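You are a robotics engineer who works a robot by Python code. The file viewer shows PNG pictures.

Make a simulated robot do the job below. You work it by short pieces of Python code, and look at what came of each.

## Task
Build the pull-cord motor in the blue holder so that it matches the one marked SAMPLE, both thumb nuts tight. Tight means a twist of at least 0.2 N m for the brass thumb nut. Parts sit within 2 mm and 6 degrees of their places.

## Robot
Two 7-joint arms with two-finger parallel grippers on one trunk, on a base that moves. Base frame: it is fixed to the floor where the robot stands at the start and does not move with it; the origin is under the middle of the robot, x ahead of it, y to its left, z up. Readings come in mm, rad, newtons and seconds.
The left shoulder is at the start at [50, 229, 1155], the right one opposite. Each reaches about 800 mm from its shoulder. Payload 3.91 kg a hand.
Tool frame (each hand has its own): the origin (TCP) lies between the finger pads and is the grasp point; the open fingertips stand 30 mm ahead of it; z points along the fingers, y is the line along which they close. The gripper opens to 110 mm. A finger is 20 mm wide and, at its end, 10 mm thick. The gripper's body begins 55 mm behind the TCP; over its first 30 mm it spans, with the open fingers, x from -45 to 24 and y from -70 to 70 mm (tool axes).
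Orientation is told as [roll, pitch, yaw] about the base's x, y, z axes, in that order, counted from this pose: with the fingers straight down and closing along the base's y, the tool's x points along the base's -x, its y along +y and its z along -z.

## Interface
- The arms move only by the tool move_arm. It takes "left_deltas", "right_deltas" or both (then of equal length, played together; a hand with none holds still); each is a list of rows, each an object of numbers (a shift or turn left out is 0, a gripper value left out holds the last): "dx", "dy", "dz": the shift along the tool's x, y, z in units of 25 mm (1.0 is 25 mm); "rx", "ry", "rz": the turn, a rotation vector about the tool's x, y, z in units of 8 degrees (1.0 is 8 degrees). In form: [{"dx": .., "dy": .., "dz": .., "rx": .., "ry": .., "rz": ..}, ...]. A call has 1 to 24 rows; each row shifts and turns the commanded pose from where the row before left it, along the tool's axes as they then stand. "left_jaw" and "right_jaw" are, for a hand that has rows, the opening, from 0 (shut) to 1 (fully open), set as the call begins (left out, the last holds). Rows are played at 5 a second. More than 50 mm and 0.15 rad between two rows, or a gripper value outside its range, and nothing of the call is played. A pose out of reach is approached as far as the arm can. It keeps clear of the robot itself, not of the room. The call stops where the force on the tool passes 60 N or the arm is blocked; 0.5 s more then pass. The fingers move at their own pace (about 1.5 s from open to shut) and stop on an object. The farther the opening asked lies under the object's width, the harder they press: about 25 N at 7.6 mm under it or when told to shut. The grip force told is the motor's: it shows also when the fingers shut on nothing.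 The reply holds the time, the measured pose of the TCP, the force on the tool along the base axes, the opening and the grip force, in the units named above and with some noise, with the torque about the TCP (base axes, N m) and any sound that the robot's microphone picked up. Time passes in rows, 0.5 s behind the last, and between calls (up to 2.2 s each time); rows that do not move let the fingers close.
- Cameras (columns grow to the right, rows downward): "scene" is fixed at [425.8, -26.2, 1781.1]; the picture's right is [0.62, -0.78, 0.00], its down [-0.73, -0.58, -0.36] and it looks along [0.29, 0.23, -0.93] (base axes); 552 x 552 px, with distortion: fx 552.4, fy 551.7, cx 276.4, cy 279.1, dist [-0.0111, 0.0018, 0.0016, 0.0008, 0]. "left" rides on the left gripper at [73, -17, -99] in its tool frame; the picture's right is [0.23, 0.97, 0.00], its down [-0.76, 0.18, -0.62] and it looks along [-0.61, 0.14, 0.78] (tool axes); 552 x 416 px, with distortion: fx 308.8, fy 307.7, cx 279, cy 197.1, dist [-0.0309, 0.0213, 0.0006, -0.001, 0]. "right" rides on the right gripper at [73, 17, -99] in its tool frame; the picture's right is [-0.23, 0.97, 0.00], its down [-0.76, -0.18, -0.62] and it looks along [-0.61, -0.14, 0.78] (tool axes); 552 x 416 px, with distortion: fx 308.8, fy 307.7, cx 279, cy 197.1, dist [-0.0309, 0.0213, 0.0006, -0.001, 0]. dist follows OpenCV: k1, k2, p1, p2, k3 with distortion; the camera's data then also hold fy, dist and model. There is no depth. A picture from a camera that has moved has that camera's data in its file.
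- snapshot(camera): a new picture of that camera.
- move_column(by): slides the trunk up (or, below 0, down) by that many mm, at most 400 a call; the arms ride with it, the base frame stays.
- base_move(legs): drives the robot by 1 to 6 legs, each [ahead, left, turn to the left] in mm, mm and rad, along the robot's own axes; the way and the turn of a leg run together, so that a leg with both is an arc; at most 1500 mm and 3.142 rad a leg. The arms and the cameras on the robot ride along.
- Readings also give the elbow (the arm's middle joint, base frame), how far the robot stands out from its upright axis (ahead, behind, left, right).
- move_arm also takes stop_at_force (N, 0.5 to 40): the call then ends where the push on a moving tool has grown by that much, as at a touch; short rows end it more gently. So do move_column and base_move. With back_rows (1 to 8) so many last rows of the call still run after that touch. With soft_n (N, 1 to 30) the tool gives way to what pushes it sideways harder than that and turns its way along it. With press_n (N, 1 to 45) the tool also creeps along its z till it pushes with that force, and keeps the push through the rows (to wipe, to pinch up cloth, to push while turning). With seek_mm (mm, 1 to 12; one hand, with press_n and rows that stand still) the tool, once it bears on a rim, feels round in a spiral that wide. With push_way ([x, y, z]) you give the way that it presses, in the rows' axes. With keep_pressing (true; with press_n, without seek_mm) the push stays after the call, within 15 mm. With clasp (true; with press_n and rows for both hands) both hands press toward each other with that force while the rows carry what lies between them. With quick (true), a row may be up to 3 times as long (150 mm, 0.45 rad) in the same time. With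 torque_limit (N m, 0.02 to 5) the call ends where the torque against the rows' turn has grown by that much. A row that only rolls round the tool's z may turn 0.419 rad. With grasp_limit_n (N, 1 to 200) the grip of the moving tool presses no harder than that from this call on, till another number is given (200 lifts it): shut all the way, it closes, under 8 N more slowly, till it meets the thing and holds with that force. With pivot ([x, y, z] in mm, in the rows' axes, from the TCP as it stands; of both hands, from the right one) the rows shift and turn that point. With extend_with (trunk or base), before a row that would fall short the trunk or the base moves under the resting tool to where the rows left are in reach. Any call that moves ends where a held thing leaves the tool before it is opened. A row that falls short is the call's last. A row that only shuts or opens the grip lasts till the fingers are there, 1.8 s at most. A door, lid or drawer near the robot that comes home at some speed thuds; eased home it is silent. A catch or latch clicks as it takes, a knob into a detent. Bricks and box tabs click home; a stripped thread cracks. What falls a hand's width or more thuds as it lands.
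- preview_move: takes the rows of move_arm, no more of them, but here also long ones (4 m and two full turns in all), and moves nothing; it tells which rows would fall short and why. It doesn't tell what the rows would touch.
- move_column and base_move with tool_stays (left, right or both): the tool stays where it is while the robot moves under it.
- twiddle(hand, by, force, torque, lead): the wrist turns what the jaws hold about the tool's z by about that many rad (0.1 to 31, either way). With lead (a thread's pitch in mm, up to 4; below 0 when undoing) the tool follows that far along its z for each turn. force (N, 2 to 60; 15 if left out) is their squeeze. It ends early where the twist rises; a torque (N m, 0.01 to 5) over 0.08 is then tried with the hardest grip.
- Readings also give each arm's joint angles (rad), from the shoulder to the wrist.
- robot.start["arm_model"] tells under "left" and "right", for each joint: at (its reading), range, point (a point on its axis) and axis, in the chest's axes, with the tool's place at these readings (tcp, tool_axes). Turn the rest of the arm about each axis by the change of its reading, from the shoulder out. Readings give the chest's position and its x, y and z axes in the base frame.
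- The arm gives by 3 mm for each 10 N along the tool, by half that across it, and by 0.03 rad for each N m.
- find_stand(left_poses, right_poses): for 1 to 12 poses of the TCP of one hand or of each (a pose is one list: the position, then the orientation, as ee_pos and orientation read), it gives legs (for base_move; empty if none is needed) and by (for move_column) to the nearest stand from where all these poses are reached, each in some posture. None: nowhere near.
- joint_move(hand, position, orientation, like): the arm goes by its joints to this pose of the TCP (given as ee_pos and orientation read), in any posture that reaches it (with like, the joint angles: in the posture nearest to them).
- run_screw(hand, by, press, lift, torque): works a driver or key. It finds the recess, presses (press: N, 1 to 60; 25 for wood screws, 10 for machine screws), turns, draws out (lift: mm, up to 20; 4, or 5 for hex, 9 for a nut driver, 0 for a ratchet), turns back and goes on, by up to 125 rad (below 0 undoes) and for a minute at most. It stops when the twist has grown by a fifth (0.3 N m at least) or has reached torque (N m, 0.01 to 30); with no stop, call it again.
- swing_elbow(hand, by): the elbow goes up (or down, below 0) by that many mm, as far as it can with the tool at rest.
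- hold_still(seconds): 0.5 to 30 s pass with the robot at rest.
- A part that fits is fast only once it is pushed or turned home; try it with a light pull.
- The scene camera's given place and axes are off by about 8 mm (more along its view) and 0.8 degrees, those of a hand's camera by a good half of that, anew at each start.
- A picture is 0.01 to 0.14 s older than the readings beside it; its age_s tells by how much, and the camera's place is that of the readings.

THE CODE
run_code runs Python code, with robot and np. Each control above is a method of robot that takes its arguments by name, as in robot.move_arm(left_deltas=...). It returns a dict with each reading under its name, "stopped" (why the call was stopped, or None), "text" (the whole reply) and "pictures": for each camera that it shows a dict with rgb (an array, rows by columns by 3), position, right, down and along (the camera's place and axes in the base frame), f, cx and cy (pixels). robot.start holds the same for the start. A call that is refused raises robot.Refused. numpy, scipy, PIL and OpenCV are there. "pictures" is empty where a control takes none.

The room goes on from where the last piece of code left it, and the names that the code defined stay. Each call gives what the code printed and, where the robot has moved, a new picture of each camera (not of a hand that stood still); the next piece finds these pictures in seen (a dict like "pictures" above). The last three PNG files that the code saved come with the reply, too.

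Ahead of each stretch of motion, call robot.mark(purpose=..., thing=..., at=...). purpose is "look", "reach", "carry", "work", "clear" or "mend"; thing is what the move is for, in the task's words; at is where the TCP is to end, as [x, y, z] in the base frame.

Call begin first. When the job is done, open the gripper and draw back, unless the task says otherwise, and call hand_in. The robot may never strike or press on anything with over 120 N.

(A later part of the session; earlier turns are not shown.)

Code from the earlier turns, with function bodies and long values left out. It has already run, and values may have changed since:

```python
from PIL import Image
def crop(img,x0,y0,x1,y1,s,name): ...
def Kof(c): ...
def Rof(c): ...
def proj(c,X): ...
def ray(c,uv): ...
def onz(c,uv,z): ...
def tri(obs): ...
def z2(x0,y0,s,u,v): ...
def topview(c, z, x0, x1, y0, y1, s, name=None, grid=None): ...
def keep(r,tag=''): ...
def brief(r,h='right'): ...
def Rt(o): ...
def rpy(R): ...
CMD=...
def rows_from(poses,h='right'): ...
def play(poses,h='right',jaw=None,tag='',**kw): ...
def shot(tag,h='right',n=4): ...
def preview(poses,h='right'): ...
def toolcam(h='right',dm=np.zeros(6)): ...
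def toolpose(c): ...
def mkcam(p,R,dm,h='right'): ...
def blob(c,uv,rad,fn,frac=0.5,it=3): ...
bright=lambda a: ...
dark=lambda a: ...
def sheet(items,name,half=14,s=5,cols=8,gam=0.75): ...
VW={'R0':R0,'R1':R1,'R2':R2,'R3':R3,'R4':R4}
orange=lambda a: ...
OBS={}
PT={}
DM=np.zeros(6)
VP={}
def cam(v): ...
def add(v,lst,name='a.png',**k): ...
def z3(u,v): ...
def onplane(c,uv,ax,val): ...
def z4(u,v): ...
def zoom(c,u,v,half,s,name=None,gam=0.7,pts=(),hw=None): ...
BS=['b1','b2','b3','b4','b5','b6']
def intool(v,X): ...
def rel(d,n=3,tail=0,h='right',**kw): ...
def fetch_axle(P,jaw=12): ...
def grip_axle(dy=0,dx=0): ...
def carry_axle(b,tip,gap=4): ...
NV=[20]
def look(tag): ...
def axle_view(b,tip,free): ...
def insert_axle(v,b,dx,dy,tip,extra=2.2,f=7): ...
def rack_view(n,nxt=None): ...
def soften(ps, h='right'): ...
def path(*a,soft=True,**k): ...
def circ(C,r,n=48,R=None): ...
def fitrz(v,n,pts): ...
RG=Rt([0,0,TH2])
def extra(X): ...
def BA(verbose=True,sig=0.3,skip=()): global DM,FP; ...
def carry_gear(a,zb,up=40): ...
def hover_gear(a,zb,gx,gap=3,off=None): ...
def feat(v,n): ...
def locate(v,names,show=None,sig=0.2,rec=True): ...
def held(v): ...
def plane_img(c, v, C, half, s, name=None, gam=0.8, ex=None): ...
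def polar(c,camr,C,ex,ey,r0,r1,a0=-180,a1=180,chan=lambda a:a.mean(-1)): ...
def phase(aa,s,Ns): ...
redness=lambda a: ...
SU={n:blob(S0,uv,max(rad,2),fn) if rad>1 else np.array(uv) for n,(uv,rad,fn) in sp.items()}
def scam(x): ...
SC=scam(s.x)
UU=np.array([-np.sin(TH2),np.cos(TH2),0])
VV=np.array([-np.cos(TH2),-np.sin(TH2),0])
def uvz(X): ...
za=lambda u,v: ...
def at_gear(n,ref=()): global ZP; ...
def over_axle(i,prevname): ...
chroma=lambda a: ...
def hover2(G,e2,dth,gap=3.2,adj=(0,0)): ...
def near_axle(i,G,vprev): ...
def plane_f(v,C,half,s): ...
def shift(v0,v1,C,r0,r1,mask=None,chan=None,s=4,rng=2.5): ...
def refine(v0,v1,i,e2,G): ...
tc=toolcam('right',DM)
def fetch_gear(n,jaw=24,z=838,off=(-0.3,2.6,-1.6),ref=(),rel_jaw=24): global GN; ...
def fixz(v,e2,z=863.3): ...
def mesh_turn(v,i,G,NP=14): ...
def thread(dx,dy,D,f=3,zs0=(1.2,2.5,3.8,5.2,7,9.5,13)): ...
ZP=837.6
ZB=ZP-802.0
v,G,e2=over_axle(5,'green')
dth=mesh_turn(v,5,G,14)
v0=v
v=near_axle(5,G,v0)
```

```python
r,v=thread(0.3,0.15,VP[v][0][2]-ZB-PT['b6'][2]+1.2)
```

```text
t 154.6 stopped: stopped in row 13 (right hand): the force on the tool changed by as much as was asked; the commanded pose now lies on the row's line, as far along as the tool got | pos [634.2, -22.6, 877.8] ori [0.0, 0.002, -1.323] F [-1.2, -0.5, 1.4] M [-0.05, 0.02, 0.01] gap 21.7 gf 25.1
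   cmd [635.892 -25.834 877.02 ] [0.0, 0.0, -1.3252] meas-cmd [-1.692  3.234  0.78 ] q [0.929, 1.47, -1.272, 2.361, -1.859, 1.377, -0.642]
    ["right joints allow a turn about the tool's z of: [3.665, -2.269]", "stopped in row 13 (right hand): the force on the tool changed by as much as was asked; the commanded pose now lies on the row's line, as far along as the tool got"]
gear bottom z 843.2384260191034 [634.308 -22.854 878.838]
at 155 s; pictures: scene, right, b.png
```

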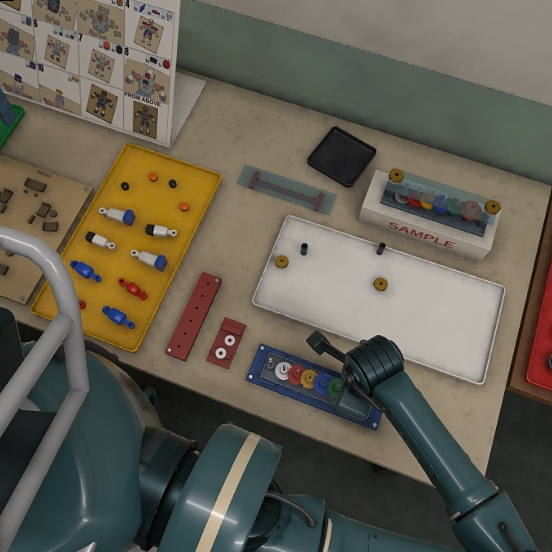

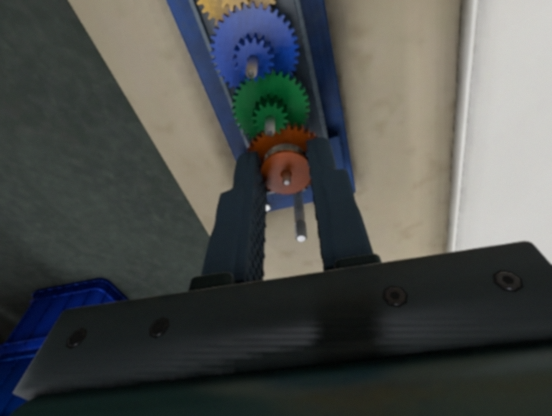

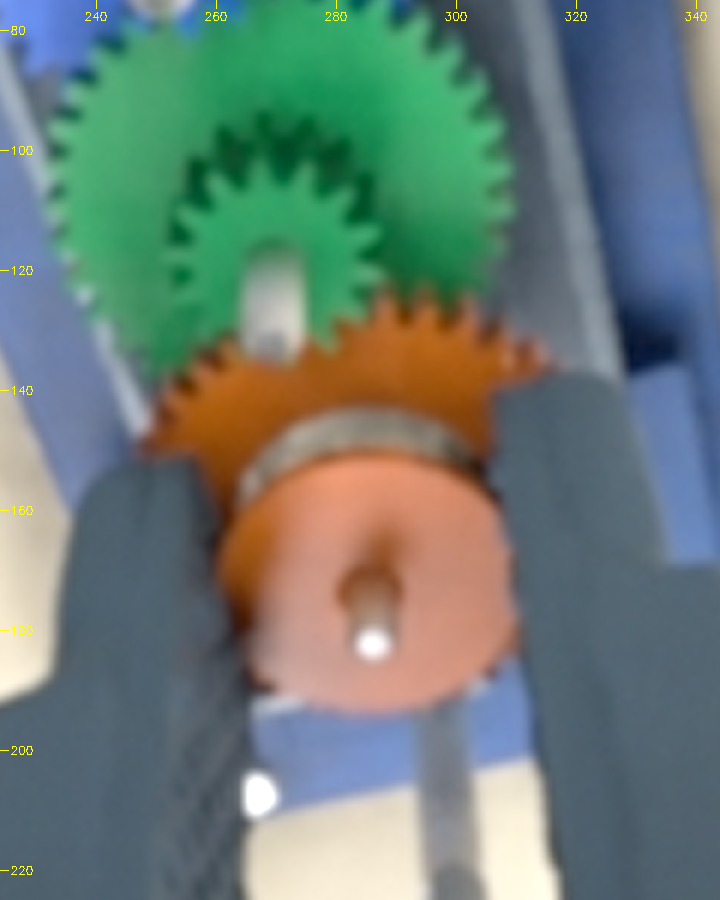

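```python
VO=v
X=PT['b6']-29.5*VV; X[2]=871.2
vs=['V21','V24','V28','V32','V35','V37','V63','V65','V66']
vs=[k for k in vs if k in VW]+[VO]
print([(k,VW[k]['tag']) for k in list(VW)[-6:]])
ims=[]
for vv in ['V24','V28','V32','V35','V37','V%d'%(NV[0]-1),VO,'R8']:
    q=proj(cam(vv),X)[0]; ims.append(zoom(VW[vv],*q,14,10,pts=[tuple(q)],gam=1)); print(vv,q)
Image.fromarray(np.vstack([np.hstack(ims[:4]),np.hstack(ims[4:])])).save('a.png')
ims=[]
for vv,P_ in [('V41',PT['sL']),('V45',PT['sL']),('V32',PT['sL']),('V35',X),('V37',X),('V32',X)]:
    C=np.r_[P_[:2],826]; q=proj(cam(vv),C)[0]; ims.append(zoom(VW[vv],*q,22,8,pts=[tuple(p) for p in proj(cam(vv),circ(C,7.5,20))],gam=1))
Image.fromarray(np.vstack([np.hstack(ims[:3]),np.hstack(ims[3:])])).save('b.png')
for q in [(62,310),(530,243),(20,392)]: print(onplane(tc,q,0,24))
```

```text
[('V61', 'green near a5'), ('V62', 'green down'), ('V63', 'at orange'), ('V64', 'orange over a6'), ('V65', 'orange near a6'), ('V66', 'orange down')]
V24 [ 95.838 198.307]
V28 [138.218 182.949]
V32 [184.758 170.131]
V35 [230.242 158.658]
V37 [219.778 200.236]
V65 [298.886 204.317]
V66 [302.564 237.97 ]
R8 [ 15.744 220.636]
[ 24.    -53.197 -56.211]
[ 24.     53.57  -56.928]
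[ 24.    -51.16  -74.465]
at 155 s; pictures: a.png, b.png
```

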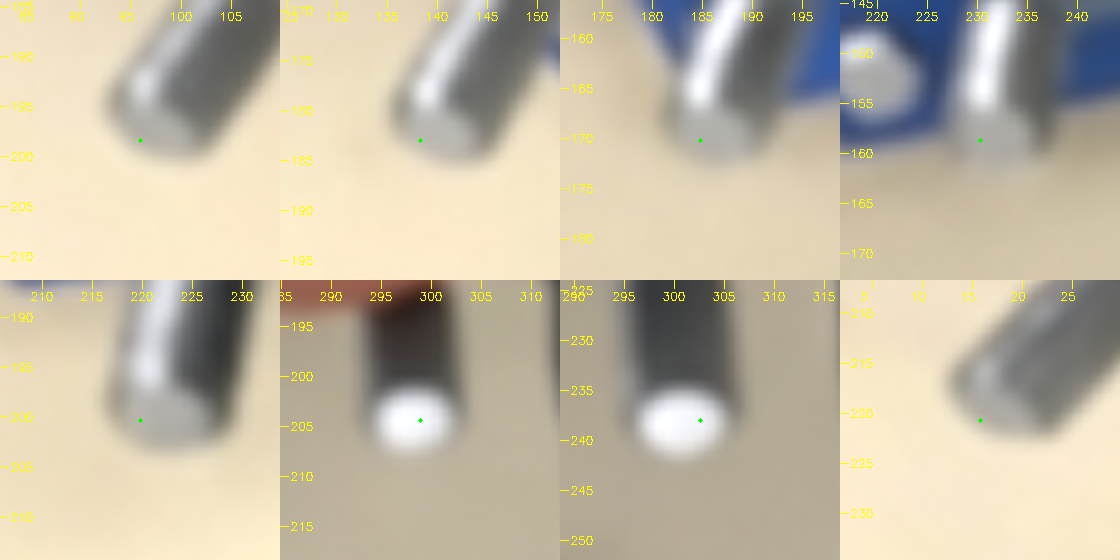

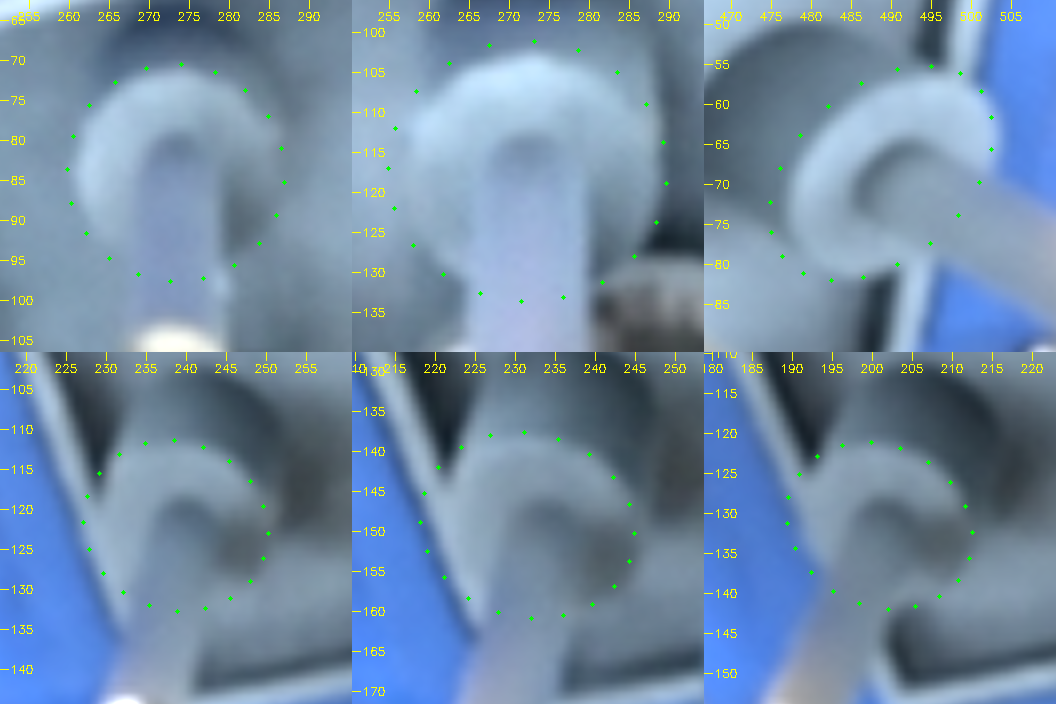

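```python
for vv,q in {'V24':(98,197.5),'V28':(140.3,182.3),'V32':(186.3,169.6),'V35':(231.8,158.4),'V37':(222.4,200),'V65':(298,204.4),'V66':(300.6,238.3),'R8':(18,219.7)}.items(): OBS[('sR',vv)]=np.array(q)
OBS[('sp2','V50')]=None; del OBS[('sp2','V50')]
BA(verbose=False); tc=toolcam('right',DM)
print({n:uvz(PT[n]) for n in ['sL','sR','sp1','sp2']+BS})
p,R=CMD['right']
robot.mark(purpose='clear',thing='orange gear',at=[float(p[0]),float(p[1]),925])
play([(p,R)],jaw=32,tag='release'); GN='spacer'
tg=np.r_[PT['sp2'][:2],854]-np.array([0.2,2.6,-1.3])
robot.mark(purpose='reach',thing='spacer',at=tg.tolist())
r=play(path([[p[0],p[1],940],[tg[0],tg[1],925],tg+[0,0,20],tg],RG,blend=32,vmax=38,rot_span=(0.25,0.8)),jaw=22,tag='to sp2')
v=look('at sp2'); VP[v]=toolpose(VW[v]); ZP=VP[v][0][2]
e=intool(v,PT['sp2']); print(e,ZP)
zoom(VW[v],284,160,45,10,'b.png',gam=0.5,pts=[tuple(p) for p in proj(tc,circ([0,0,e[2]],5.5,16))]);
```

```text
mount [ 6.508 -2.219 -0.153] [-0.172 -0.25   0.133] sd [0.29  0.142 0.76 ] [0.034 0.073 0.054] finger [ 0.906  9.407 30.013] rms 0.14537670408412723 0.47492273848034283 pose rms [0.398 0.445 0.389 0.275 0.244 0.388]
big [(('hFR', 'R1'), [0.9, -0.7])]
{'sL': array([600.643, -59.663, 871.346]), 'sR': array([ 600.32 , -236.161,  871.123]), 'sp1': array([834.859, -38.684, 833.475]), 'sp2': array([ 887.996, -175.321,  833.775]), 'b1': array([600.442, -84.453, 817.469]), 'b2': array([ 600.378, -108.654,  822.357]), 'b3': array([ 600.334, -131.793,  827.31 ]), 'b4': array([ 600.267, -156.86 ,  832.19 ]), 'b5': array([ 600.257, -181.395,  837.189]), 'b6': array([ 600.171, -207.541,  842.093])}
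t 155.2 stopped: None | pos [636.4, -22.5, 878.5] ori [0.0, 0.002, -1.323] F [-0.3, 2.2, -0.3] M [0.02, 0.02, 0.01] gap 32.1 gf 0.0
   cmd [635.892 -25.834 880.338] [0.0, 0.0, -1.3252] meas-cmd [ 0.508  3.334 -1.838] q [0.93, 1.466, -1.272, 2.358, -1.859, 1.379, -0.642]
    ["right joints allow a turn about the tool's z of: [3.665, -2.269]"]
t 158.3 stopped: None | pos [900.6, 90.5, 868.1] ori [0.004, -0.005, -1.274] F [-3.4, -3.5, 26.2] M [-0.21, 0.24, -0.03] gap 22.3 gf 0.5
   cmd [900.464  87.273 855.3  ] [0.0, 0.0, -1.2764] meas-cmd [ 0.136  3.227 12.8  ] q [1.215, 0.616, -1.246, 1.121, -1.883, 1.548, -1.138]
    ["right joints allow a turn about the tool's z of: [4.538, -1.745]"]
[-0.017 -0.559 34.314] 868.0898835415816
at 158 s; pictures: scene, right, b.png
```

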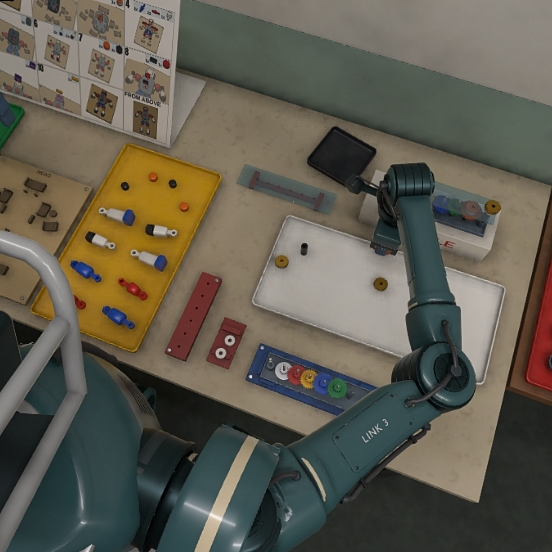

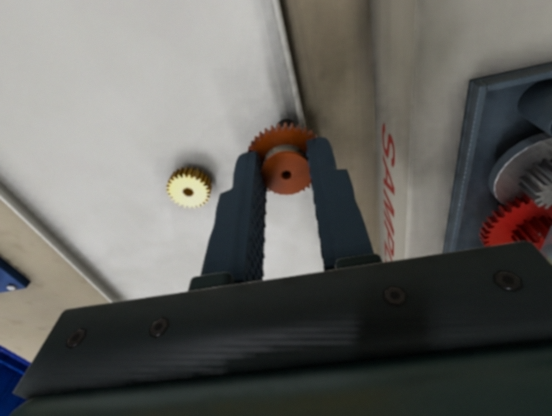

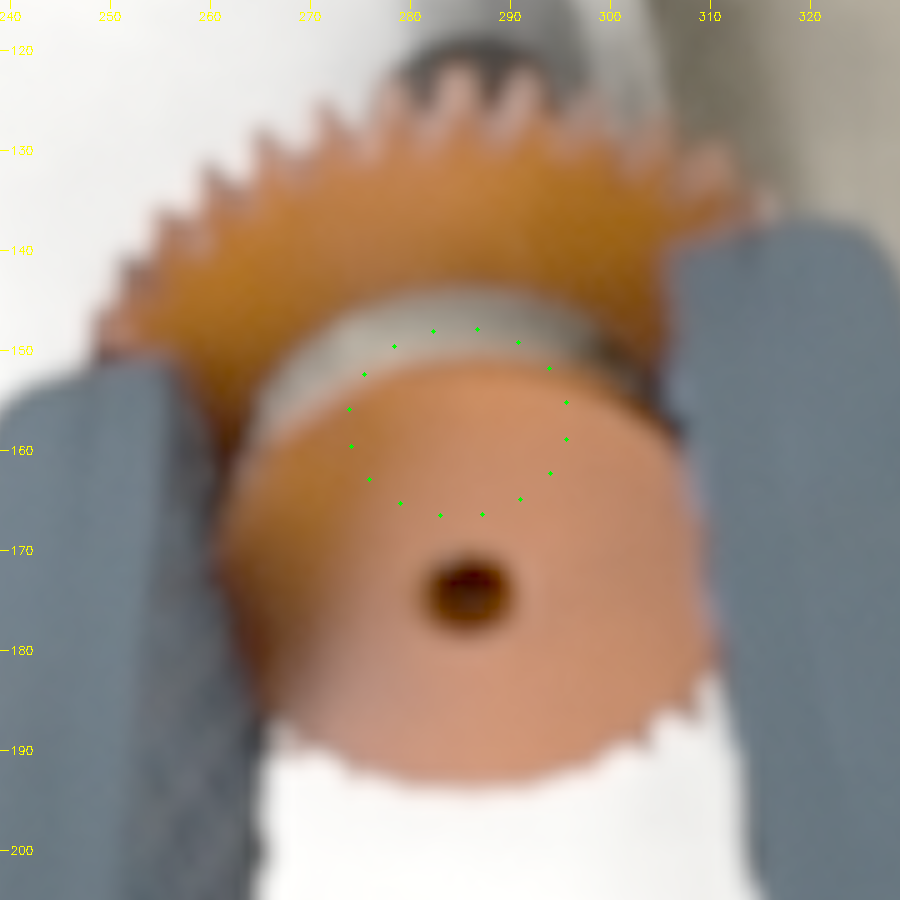

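```python
GN='orange'; p,R=CMD['right']
tg=np.r_[PT['a6'][:2],863.2+35.6+48]-np.array([-0.9,2.3,-2.0])
robot.mark(purpose='mend',thing='orange gear',at=[635,-24.5,878])
r=play([(p+[0,0,z],R) for z in (5,10,15,22,34)],jaw=0,tag='lift off spacer')
v=look('lifted'); zoom(VW[v],284,140,60,7,'b.png',gam=0.6)
```

```text
t 159.7 stopped: None | pos [898.7, 90.6, 888.4] ori [0.0, 0.002, -1.275] F [0.9, -1.0, -0.8] M [0.04, 0.04, 0.0] gap 21.3 gf 23.1
   cmd [900.464  87.273 889.3  ] [0.0, 0.0, -1.2764] meas-cmd [-1.764  3.327 -0.9  ] q [1.243, 0.635, -1.236, 1.161, -1.862, 1.587, -1.121]
    ["right joints allow a turn about the tool's z of: [4.189, -1.92]"]
at 160 s; pictures: scene, right, b.png
```

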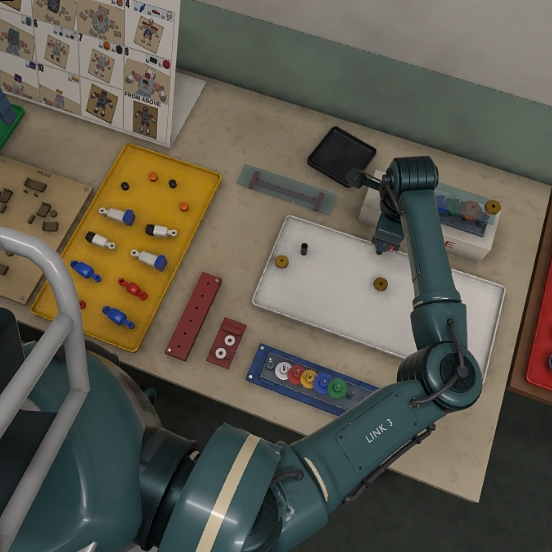

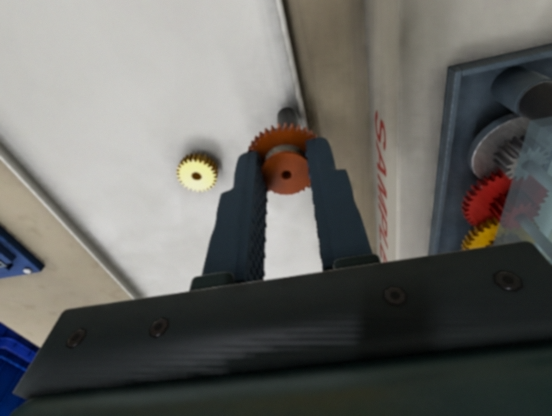

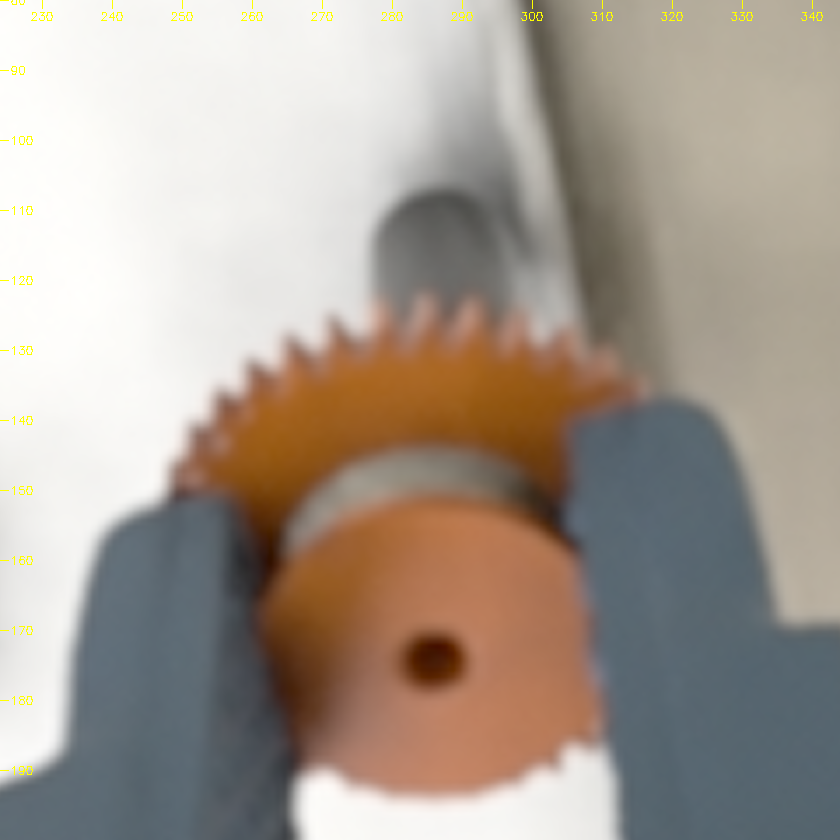

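```python
ZP=837.0; ZB=35.0
p,R=CMD['right']; tg=np.r_[PT['a6'][:2],863.3+ZB+48]-np.array([-0.7,2.3,-1.5])
r=play(path([[p[0],p[1],tg[2]+5],tg],blend=40,vmax=36),tag='carry orange back')
v,G,e2=over_axle(5,'green'); dth=mesh_turn(v,5,G,14)
```

```text
t 162.8 stopped: None | pos [634.7, -23.8, 947.0] ori [0.0, 0.002, -1.275] F [0.7, -0.2, -0.2] M [-0.01, 0.02, -0.01] gap 21.3 gf 22.5
   cmd [635.495 -26.749 947.8  ] [0.0, 0.0, -1.2764] meas-cmd [-0.795  2.949 -0.8  ] q [1.042, 1.517, -1.117, 2.416, -1.642, 1.539, -0.707]
    ["right joints allow a turn about the tool's z of: [3.665, -2.269]"]
held hole [-0.679  0.065 20.4  ]
a6 in tool [-0.482  0.278 83.396] seen [-0.983  0.391 83.396] act-cmd [-1.022  2.565 -1.104]
wheel (38, np.float64(5.99), np.float64(3.17)) pinion ((14, np.float64(6.73), np.float64(9.51)), np.float64(-0.25), np.float64(0.75)) yp -1.1618656830526253 yw 1.0512118084761846 turn deg -1.9368421052631577
at 163 s; pictures: scene, right, b.png, a.png
```

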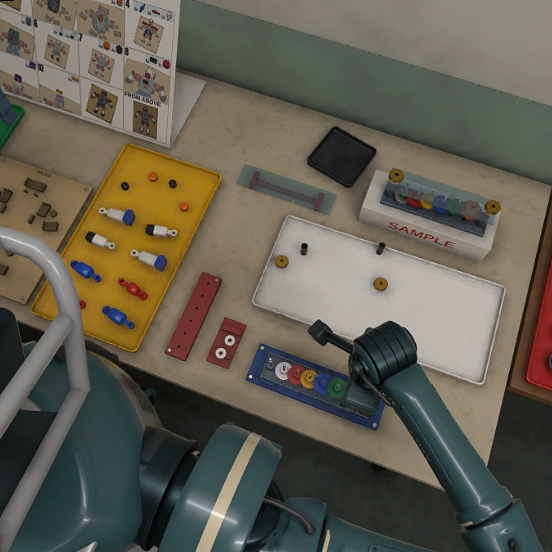

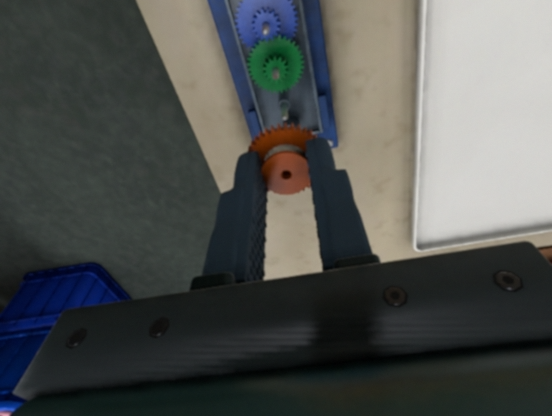

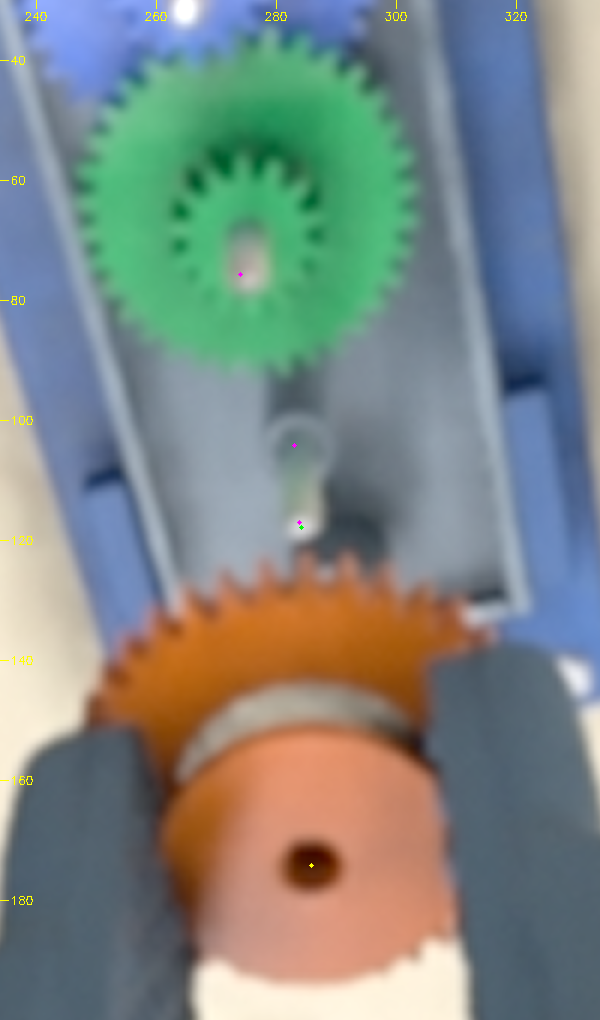

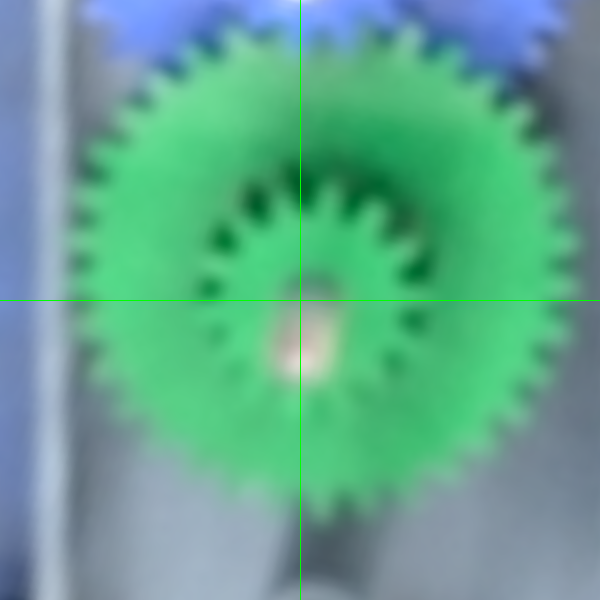

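```python
def refine(v0,v1,i,e2,G):
    prev=PT[BS[i-1]]
    o=[shift(v0,v1,prev+[0,0,3.5],13,21,mask=lambda A,B:abs(A)>6,chan=chroma),shift(v0,v1,prev+[0,0,14.6],4.5,9.5,mask=lambda A,B:(B>0)|(abs(A)>4))]
    print('shifts',np.round(o,2).tolist()); du,dv=np.array(o)[:,:2].mean(0)
    X=VP[v0][0]+VP[v0][1]@e2+du*UU+dv*VV
    err=intool(v1,X)-[G[0],G[1],ZB]; print('error',err); return err
r=hover2(G,e2,dth,gap=3.6); v0=v
v=near_axle(5,G,v0); err=refine(v0,v,5,e2,G)
```

```text
t 164.6 stopped: None | pos [633.6, -24.3, 902.1] ori [-0.002, 0.004, -1.245] F [-0.8, 1.3, 0.2] M [0.03, -0.02, -0.05] gap 21.3 gf 22.9
   cmd [635.874 -26.954 903.004] [0.0, 0.0, -1.2426] meas-cmd [-2.274  2.654 -0.904] q [0.941, 1.496, -1.192, 2.386, -1.782, 1.431, -0.735]
    ["right joints allow a turn about the tool's z of: [3.665, -2.269]"]
act-cmd [-2.223  2.925 -1.125] a6 in tool (encoders) [-0.177  0.952  3.575]
shifts [[-0.92, 1.51, 0.86], [-1.0, 1.41, 0.89]]
error [0.808 0.137 3.58 ]
at 165 s; pictures: scene, right
```

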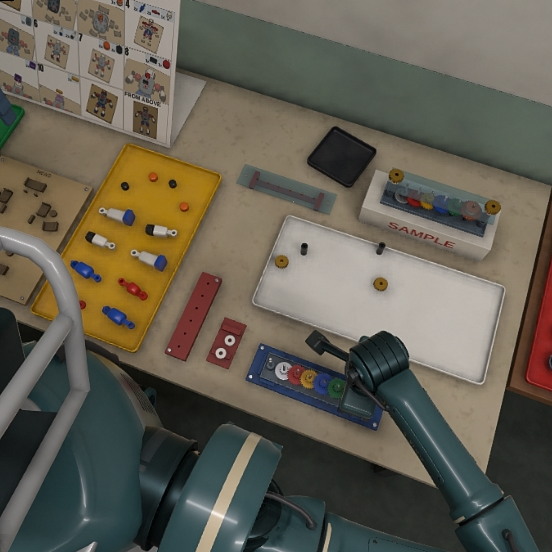

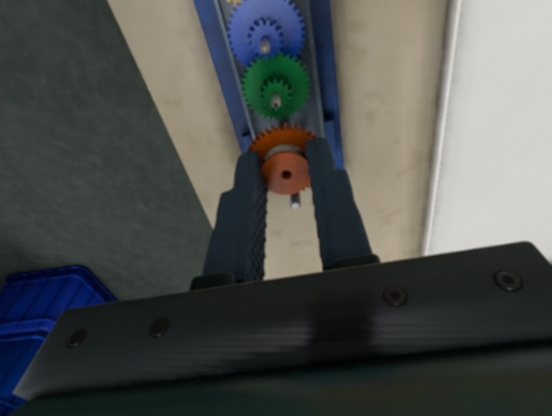

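```python
_mark=robot.mark
def thread(dx,dy,D,f=3,zs0=(1.2,2.5,3.8,5.2,7,9.5,13),purpose='work',thing=None):
    p,R=CMD['right']; robot.mark(purpose=purpose,thing=thing or GN+' gear',at=(p+R@[dx,dy,D]).tolist())
    zs=list(zs0)
    while zs[-1]<D-14: zs.append(zs[-1]+4.5)
    zs+=list(np.linspace(zs[-1],D,7)[1:])
    r=play([(p+R@[dx,dy,z],R) for z in zs],stop_at_force=f,tag='thread '+GN)
    v=look(GN+' down'); VP[v]=toolpose(VW[v]); print('bottom z',VP[v][0][2]-ZB,VP[v][0])
    if r['stopped']: CMD['right'][0][2]=VP[v][0][2]+1.0
    zoom(VW[v],284,150,75,6,'b.png',hw=60)
    return r,v
r,v=thread(0.6,0.1,VP[v][0][2]-ZB-PT['b6'][2]+1.2,purpose='mend')
```

```text
t 167.8 stopped: stopped in row 13 (right hand): the force on the tool changed by as much as was asked; the commanded pose now lies on the row's line, as far along as the tool got | pos [634.0, -24.1, 879.0] ori [0.0, 0.004, -1.245] F [-0.9, -0.2, 1.4] M [-0.01, -0.03, -0.01] gap 21.3 gf 23.0
   cmd [635.775 -26.353 877.018] [0.0, 0.0, -1.2426] meas-cmd [-1.775  2.253  1.982] q [0.89, 1.471, -1.229, 2.363, -1.855, 1.381, -0.724]
    ["right joints allow a turn about the tool's z of: [3.665, -2.269]", "stopped in row 13 (right hand): the force on the tool changed by as much as was asked; the commanded pose now lies on the row's line, as far along as the tool got"]
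bottom z 843.9460670748441 [634.194 -23.236 878.946]
at 168 s; pictures: scene, right, b.png
```

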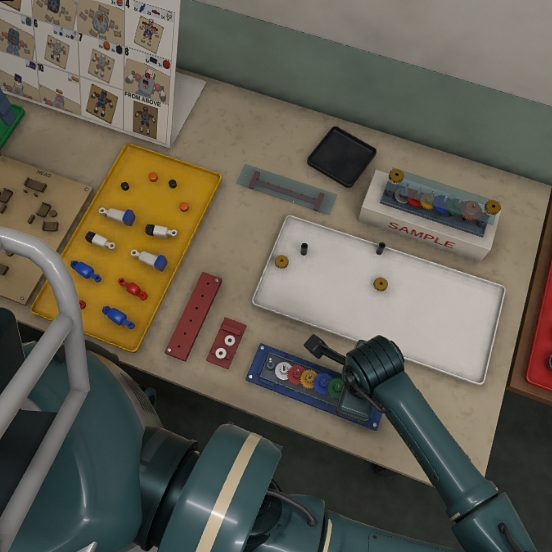

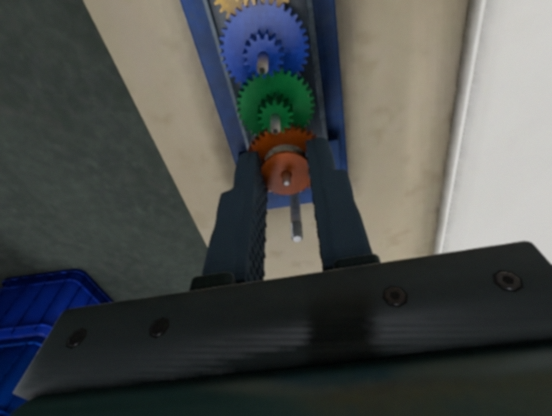

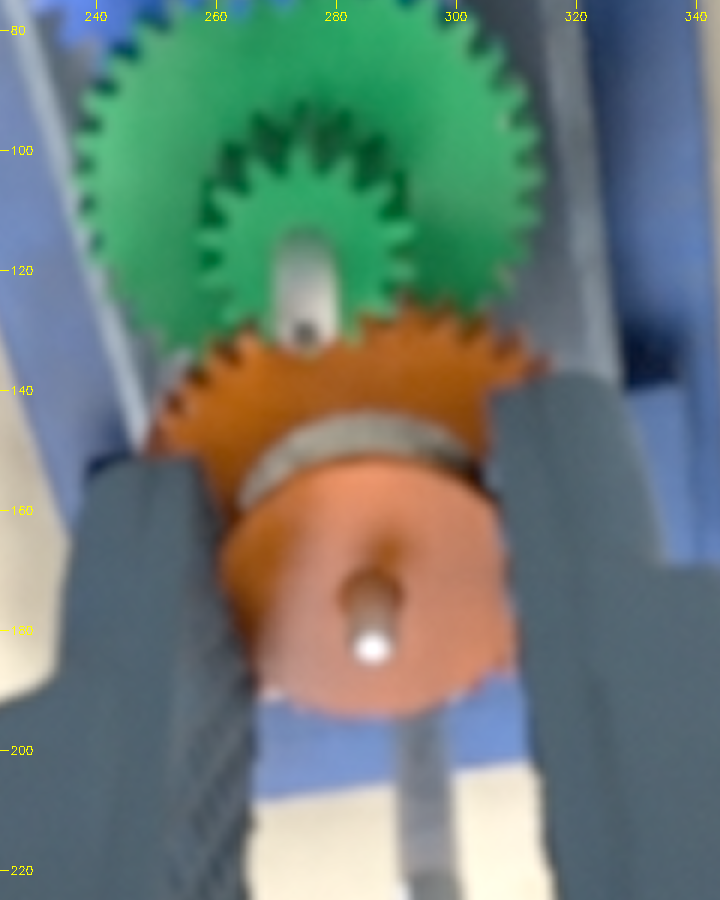

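```python
def scene(n=6):
    ss=[robot.snapshot(camera='scene')['pictures']['scene'] for i in range(n)]
    c=dict(ss[0]); c['f32']=np.mean([s['rgb'] for s in ss],0).astype(np.float32); c['rgb']=c['f32'].round().astype(np.uint8); return c
S2=scene()
for n in ('sp1','sp2','nut1','nut2'):
    q=blob(S2,SU[n],2,dark); d=onz(SC,q,PT[n][2])-onz(SC,SU[n],PT[n][2]); print(n,d)
    if n=='sp2': dsp=d
p,R=CMD['right']
robot.mark(purpose='clear',thing='orange gear',at=[float(p[0]),float(p[1]),925])
play([(p,R)],jaw=32,tag='release'); GN='spacer'
tg=np.r_[(PT['sp2']+dsp)[:2],885]-np.array([-0.2,3.0,-1.3])
robot.mark(purpose='reach',thing='spacer',at=[float(tg[0]),float(tg[1]),854])
r=play(path([[p[0],p[1],940],[tg[0],tg[1],930],tg],RG,blend=32,vmax=38,rot_span=(0.25,0.8)),tag='to sp2')
v=look('over sp2'); VP[v]=toolpose(VW[v])
e=intool(v,PT['sp2']); q=blob(VW[v],proj(tc,e)[0],7,dark); e2=onplane(tc,q,2,e[2]); print(e,e2)
zoom(VW[v],284,140,40,10,'b.png',gam=0.5,pts=[tuple(p) for p in proj(tc,circ(e2,5.5,16))]);
```

```text
sp1 [-0.102 -0.136  0.   ]
sp2 [-0.044  1.403  0.   ]
nut1 [-0.019 -0.144  0.   ]
nut2 [0.004 0.011 0.   ]
t 168.4 stopped: None | pos [634.0, -24.2, 879.0] ori [0.0, 0.004, -1.245] F [1.0, 0.3, -0.9] M [-0.02, -0.02, -0.02] gap 31.4 gf 0.0
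   cmd [635.775 -26.353 879.946] [0.0, 0.0, -1.2426] meas-cmd [-1.775  2.153 -0.946] q [0.89, 1.471, -1.229, 2.363, -1.855, 1.381, -0.724]
    ["right joints allow a turn about the tool's z of: [3.665, -2.269]"]
t 171.9 stopped: None | pos [898.8, 89.6, 884.7] ori [0.002, 0.001, -1.276] F [0.3, 0.3, -0.8] M [-0.01, 0.02, 0.0] gap 31.4 gf 0.1
   cmd [900.821  88.275 886.3  ] [0.0, 0.0, -1.2764] meas-cmd [-2.021  1.325 -1.6  ] q [1.22, 0.628, -1.201, 1.161, -1.89, 1.597, -1.124]
    ["right joints allow a turn about the tool's z of: [4.538, -1.92]"]
[-1.208  1.092 50.734] [-0.839  2.461 50.734]
at 172 s; pictures: scene, right, b.png
```

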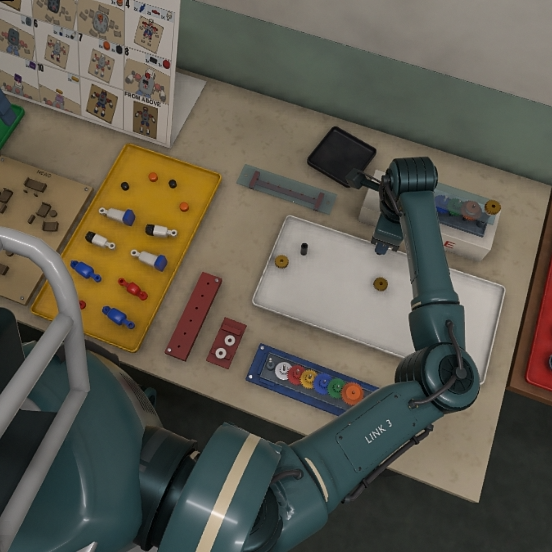

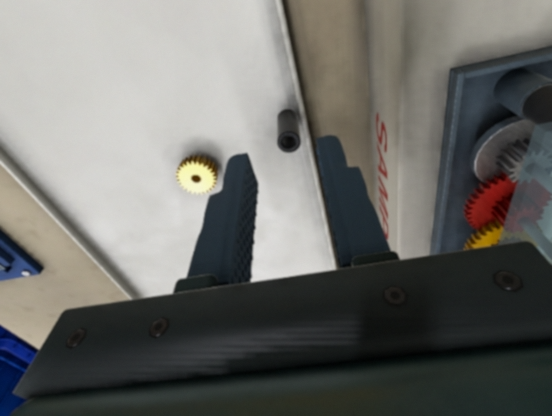

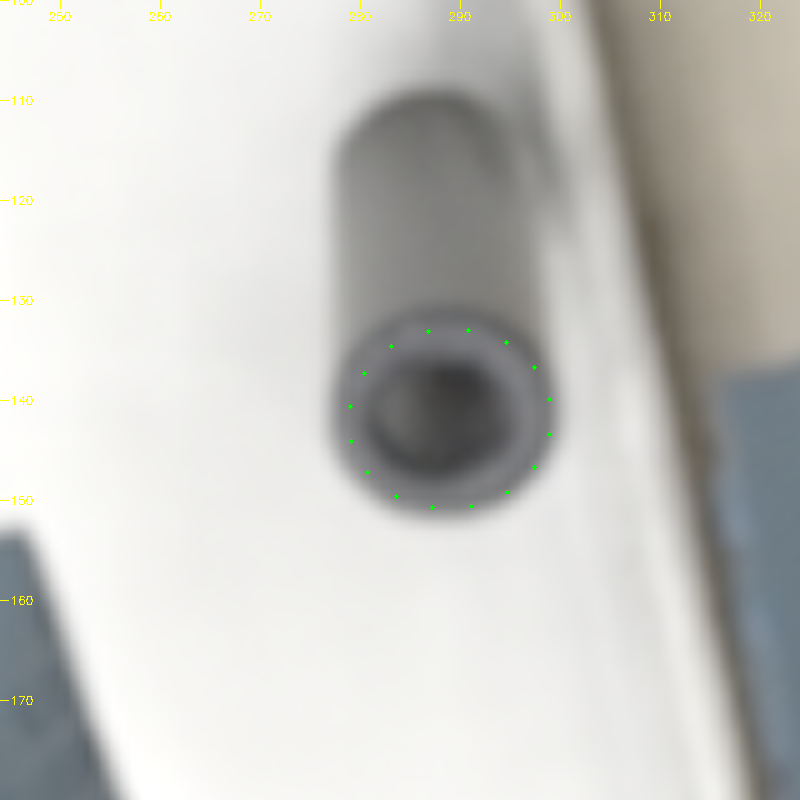

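```python
p,R=CMD['right']; tg=p+R@[-0.7,1.8,50.7-21]
r=play(path([tg+[0,0,14],tg],vmax=15),jaw=22,tag='down sp2')
def at_spacer(ztop):
    global ZP
    v=look('at spacer'); VP[v]=toolpose(VW[v]); ZP=VP[v][0][2]
    zt=ZP-ztop; q=blob(VW[v],proj(tc,[0,0,zt])[0],17,lambda a:-np.clip(a.mean(2),np.percentile(a[150:195,265:305].mean(2),55),255))
    zoom(VW[v],284,160,40,10,'b.png',gam=0.5,pts=[tuple(p) for p in proj(tc,circ([0,0,zt],6.2,16))]+[tuple(p) for p in proj(tc,circ([0,0,ZP-802],6.2,16))]); print('ZP',ZP)
    return v
v=at_spacer(833.6)
```

```text
t 173.2 stopped: None | pos [902.5, 89.6, 854.2] ori [0.002, 0.001, -1.276] F [0.3, -0.4, 0.3] M [0.02, -0.01, 0.02] gap 21.6 gf 0.1
   cmd [902.746  88.128 856.6  ] [0.0, 0.0, -1.2764] meas-cmd [-0.246  1.472 -2.4  ] q [1.18, 0.607, -1.216, 1.112, -1.908, 1.534, -1.147]
    ["right joints allow a turn about the tool's z of: [4.538, -1.745]"]
code12:27: RuntimeWarning: divide by zero encountered in divide
  ww=np.clip((w-th)/(0.35*(hi-lo))+0.5,0,1)*m
code12:27: RuntimeWarning: invalid value encountered in divide
  ww=np.clip((w-th)/(0.35*(hi-lo))+0.5,0,1)*m
ZP 854.0862113816635
at 173 s; pictures: scene, right, b.png
```

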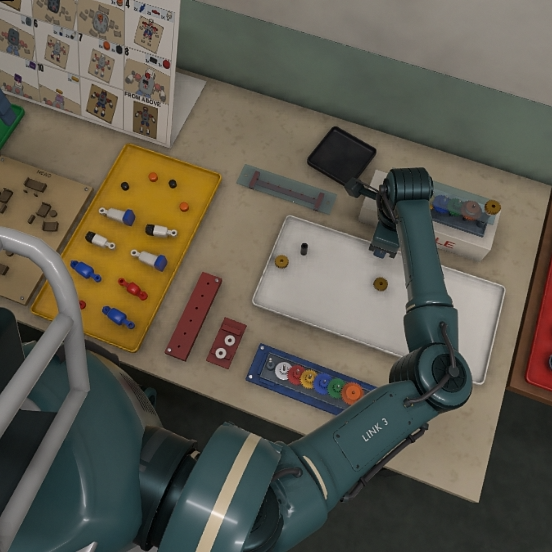

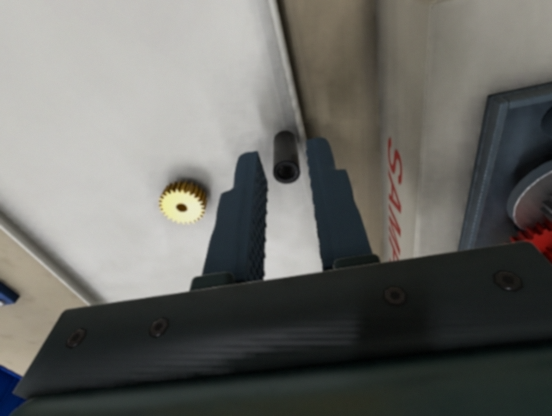

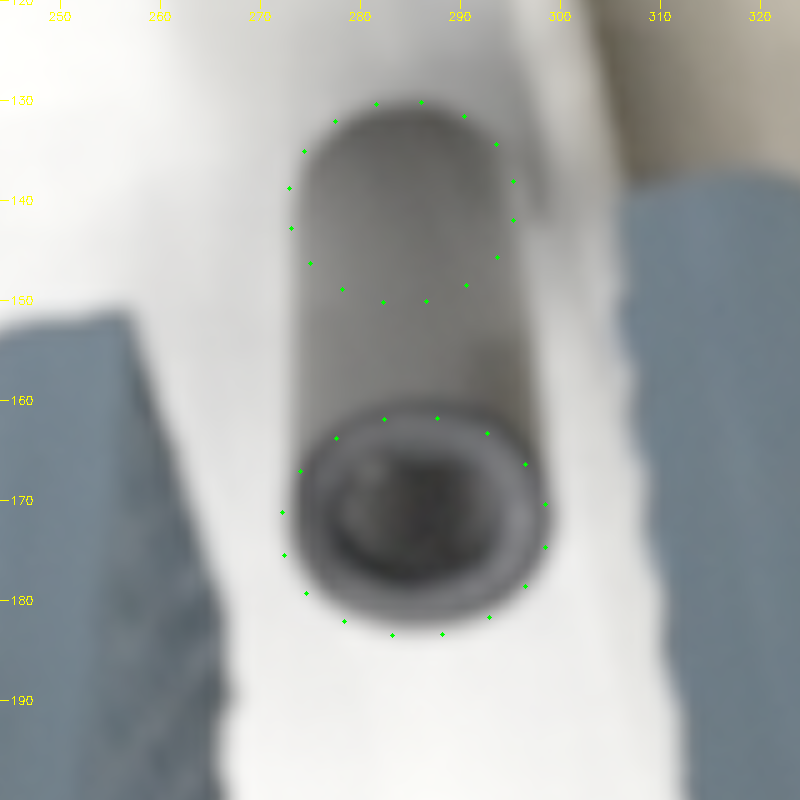

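```python
r=play(rel([0,0.3,0],1),jaw=0,tag='grip spacer')
ZB=ZP-802.0
def carry_stud(s,up,off,thing):
    p,R=CMD['right']; tg=np.r_[PT[s][:2],871.2+ZB+up]-np.array(off)
    robot.mark(purpose='carry',thing=thing,at=[float(PT[s][0]),float(PT[s][1]),float(871.2+ZB)])
    return play(path([[p[0],p[1],tg[2]+12],[tg[0],tg[1],tg[2]+12],tg],RG,blend=45,vmax=36),tag='carry '+thing)
r=carry_stud('sR',20,(-1.0,2.4,-1.2),'spacer')
v=look('spacer over sR'); VP[v]=toolpose(VW[v]); e=intool(v,PT['sR']); print(e)
zoom(VW[v],284,150,45,10,'b.png',gam=0.6,pts=[tuple(p) for p in proj(tc,circ([0,0,ZB-31],6.2,16))]+[tuple(p) for p in proj(tc,circ([0,0,ZB],6.2,16))]+[(*proj(tc,e)[0],(255,0,255))]);
```

```text
t 174.0 stopped: None | pos [902.5, 89.7, 854.2] ori [0.002, 0.001, -1.276] F [-0.2, 0.9, -0.1] M [-0.02, 0.02, 0.01] gap 11.4 gf 25.5
   cmd [903.033  88.215 856.6  ] [0.0, 0.0, -1.2764] meas-cmd [-0.533  1.485 -2.4  ] q [1.18, 0.607, -1.216, 1.112, -1.908, 1.534, -1.147]
    ["right joints allow a turn about the tool's z of: [4.538, -1.745]"]
t 177.3 stopped: None | pos [642.4, -51.8, 941.3] ori [0.002, 0.001, -1.276] F [1.1, -0.5, 0.3] M [0.02, 0.0, 0.01] gap 11.4 gf 25.6
   cmd [644.018 -54.219 944.486] [0.0, 0.0, -1.2764] meas-cmd [-1.618  2.419 -3.186] q [0.99, 1.606, -1.094, 2.374, -1.632, 1.482, -0.826]
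    ["right joints allow a turn about the tool's z of: [3.84, -2.094]"]
[-0.715  0.343 71.044]
at 177 s; pictures: scene, right, b.png
```

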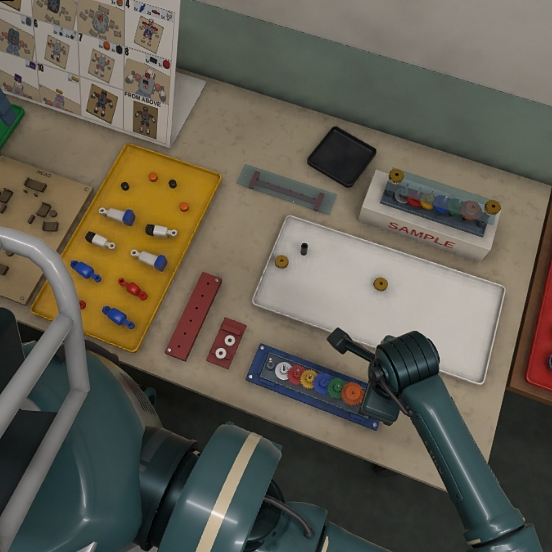

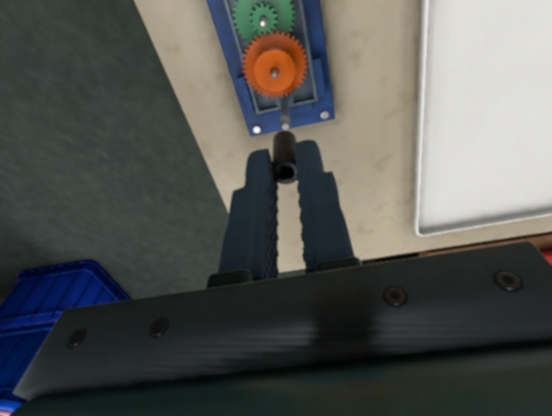

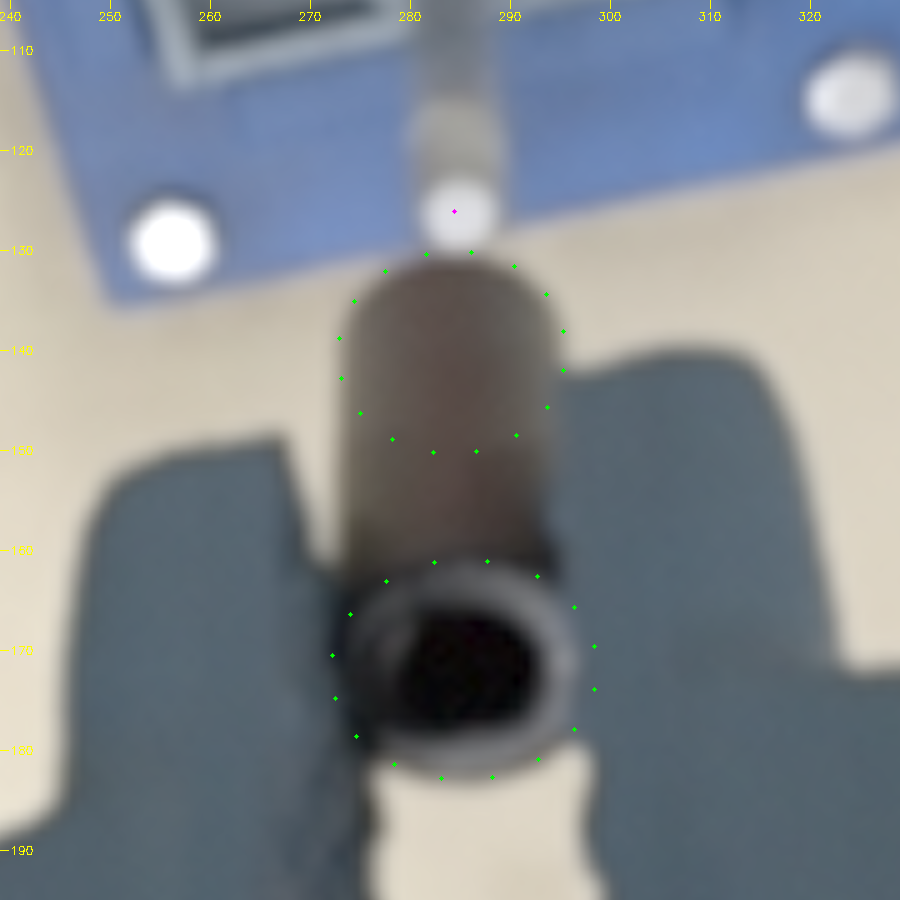

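```python
r,v=thread(-0.6,0.6,VP[v][0][2]-ZB-826.3+0.8,zs0=(3,8,12,15.5,18,20,22,24.5,28),thing='spacer')
```

```text
t 179.4 stopped: stopped in row 8 (right hand): the force on the tool changed by as much as was asked; the commanded pose now lies on the row's line, as far along as the tool got | pos [643.3, -52.8, 921.8] ori [0.0, 0.001, -1.276] F [-0.5, -0.7, 0.7] M [0.0, 0.02, 0.01] gap 11.4 gf 25.1
   cmd [644.766 -54.62  879.906] [0.0, 0.0, -1.2764] meas-cmd [-1.466  1.82  41.894] q [0.944, 1.592, -1.131, 2.36, -1.695, 1.429, -0.82]
    ["right joints allow a turn about the tool's z of: [3.84, -2.094]", "stopped in row 8 (right hand): the force on the tool changed by as much as was asked; the commanded pose now lies on the row's line, as far along as the tool got"]
bottom z 869.414587072686 [642.579 -51.604 921.501]
at 179 s; pictures: scene, right, b.png
```

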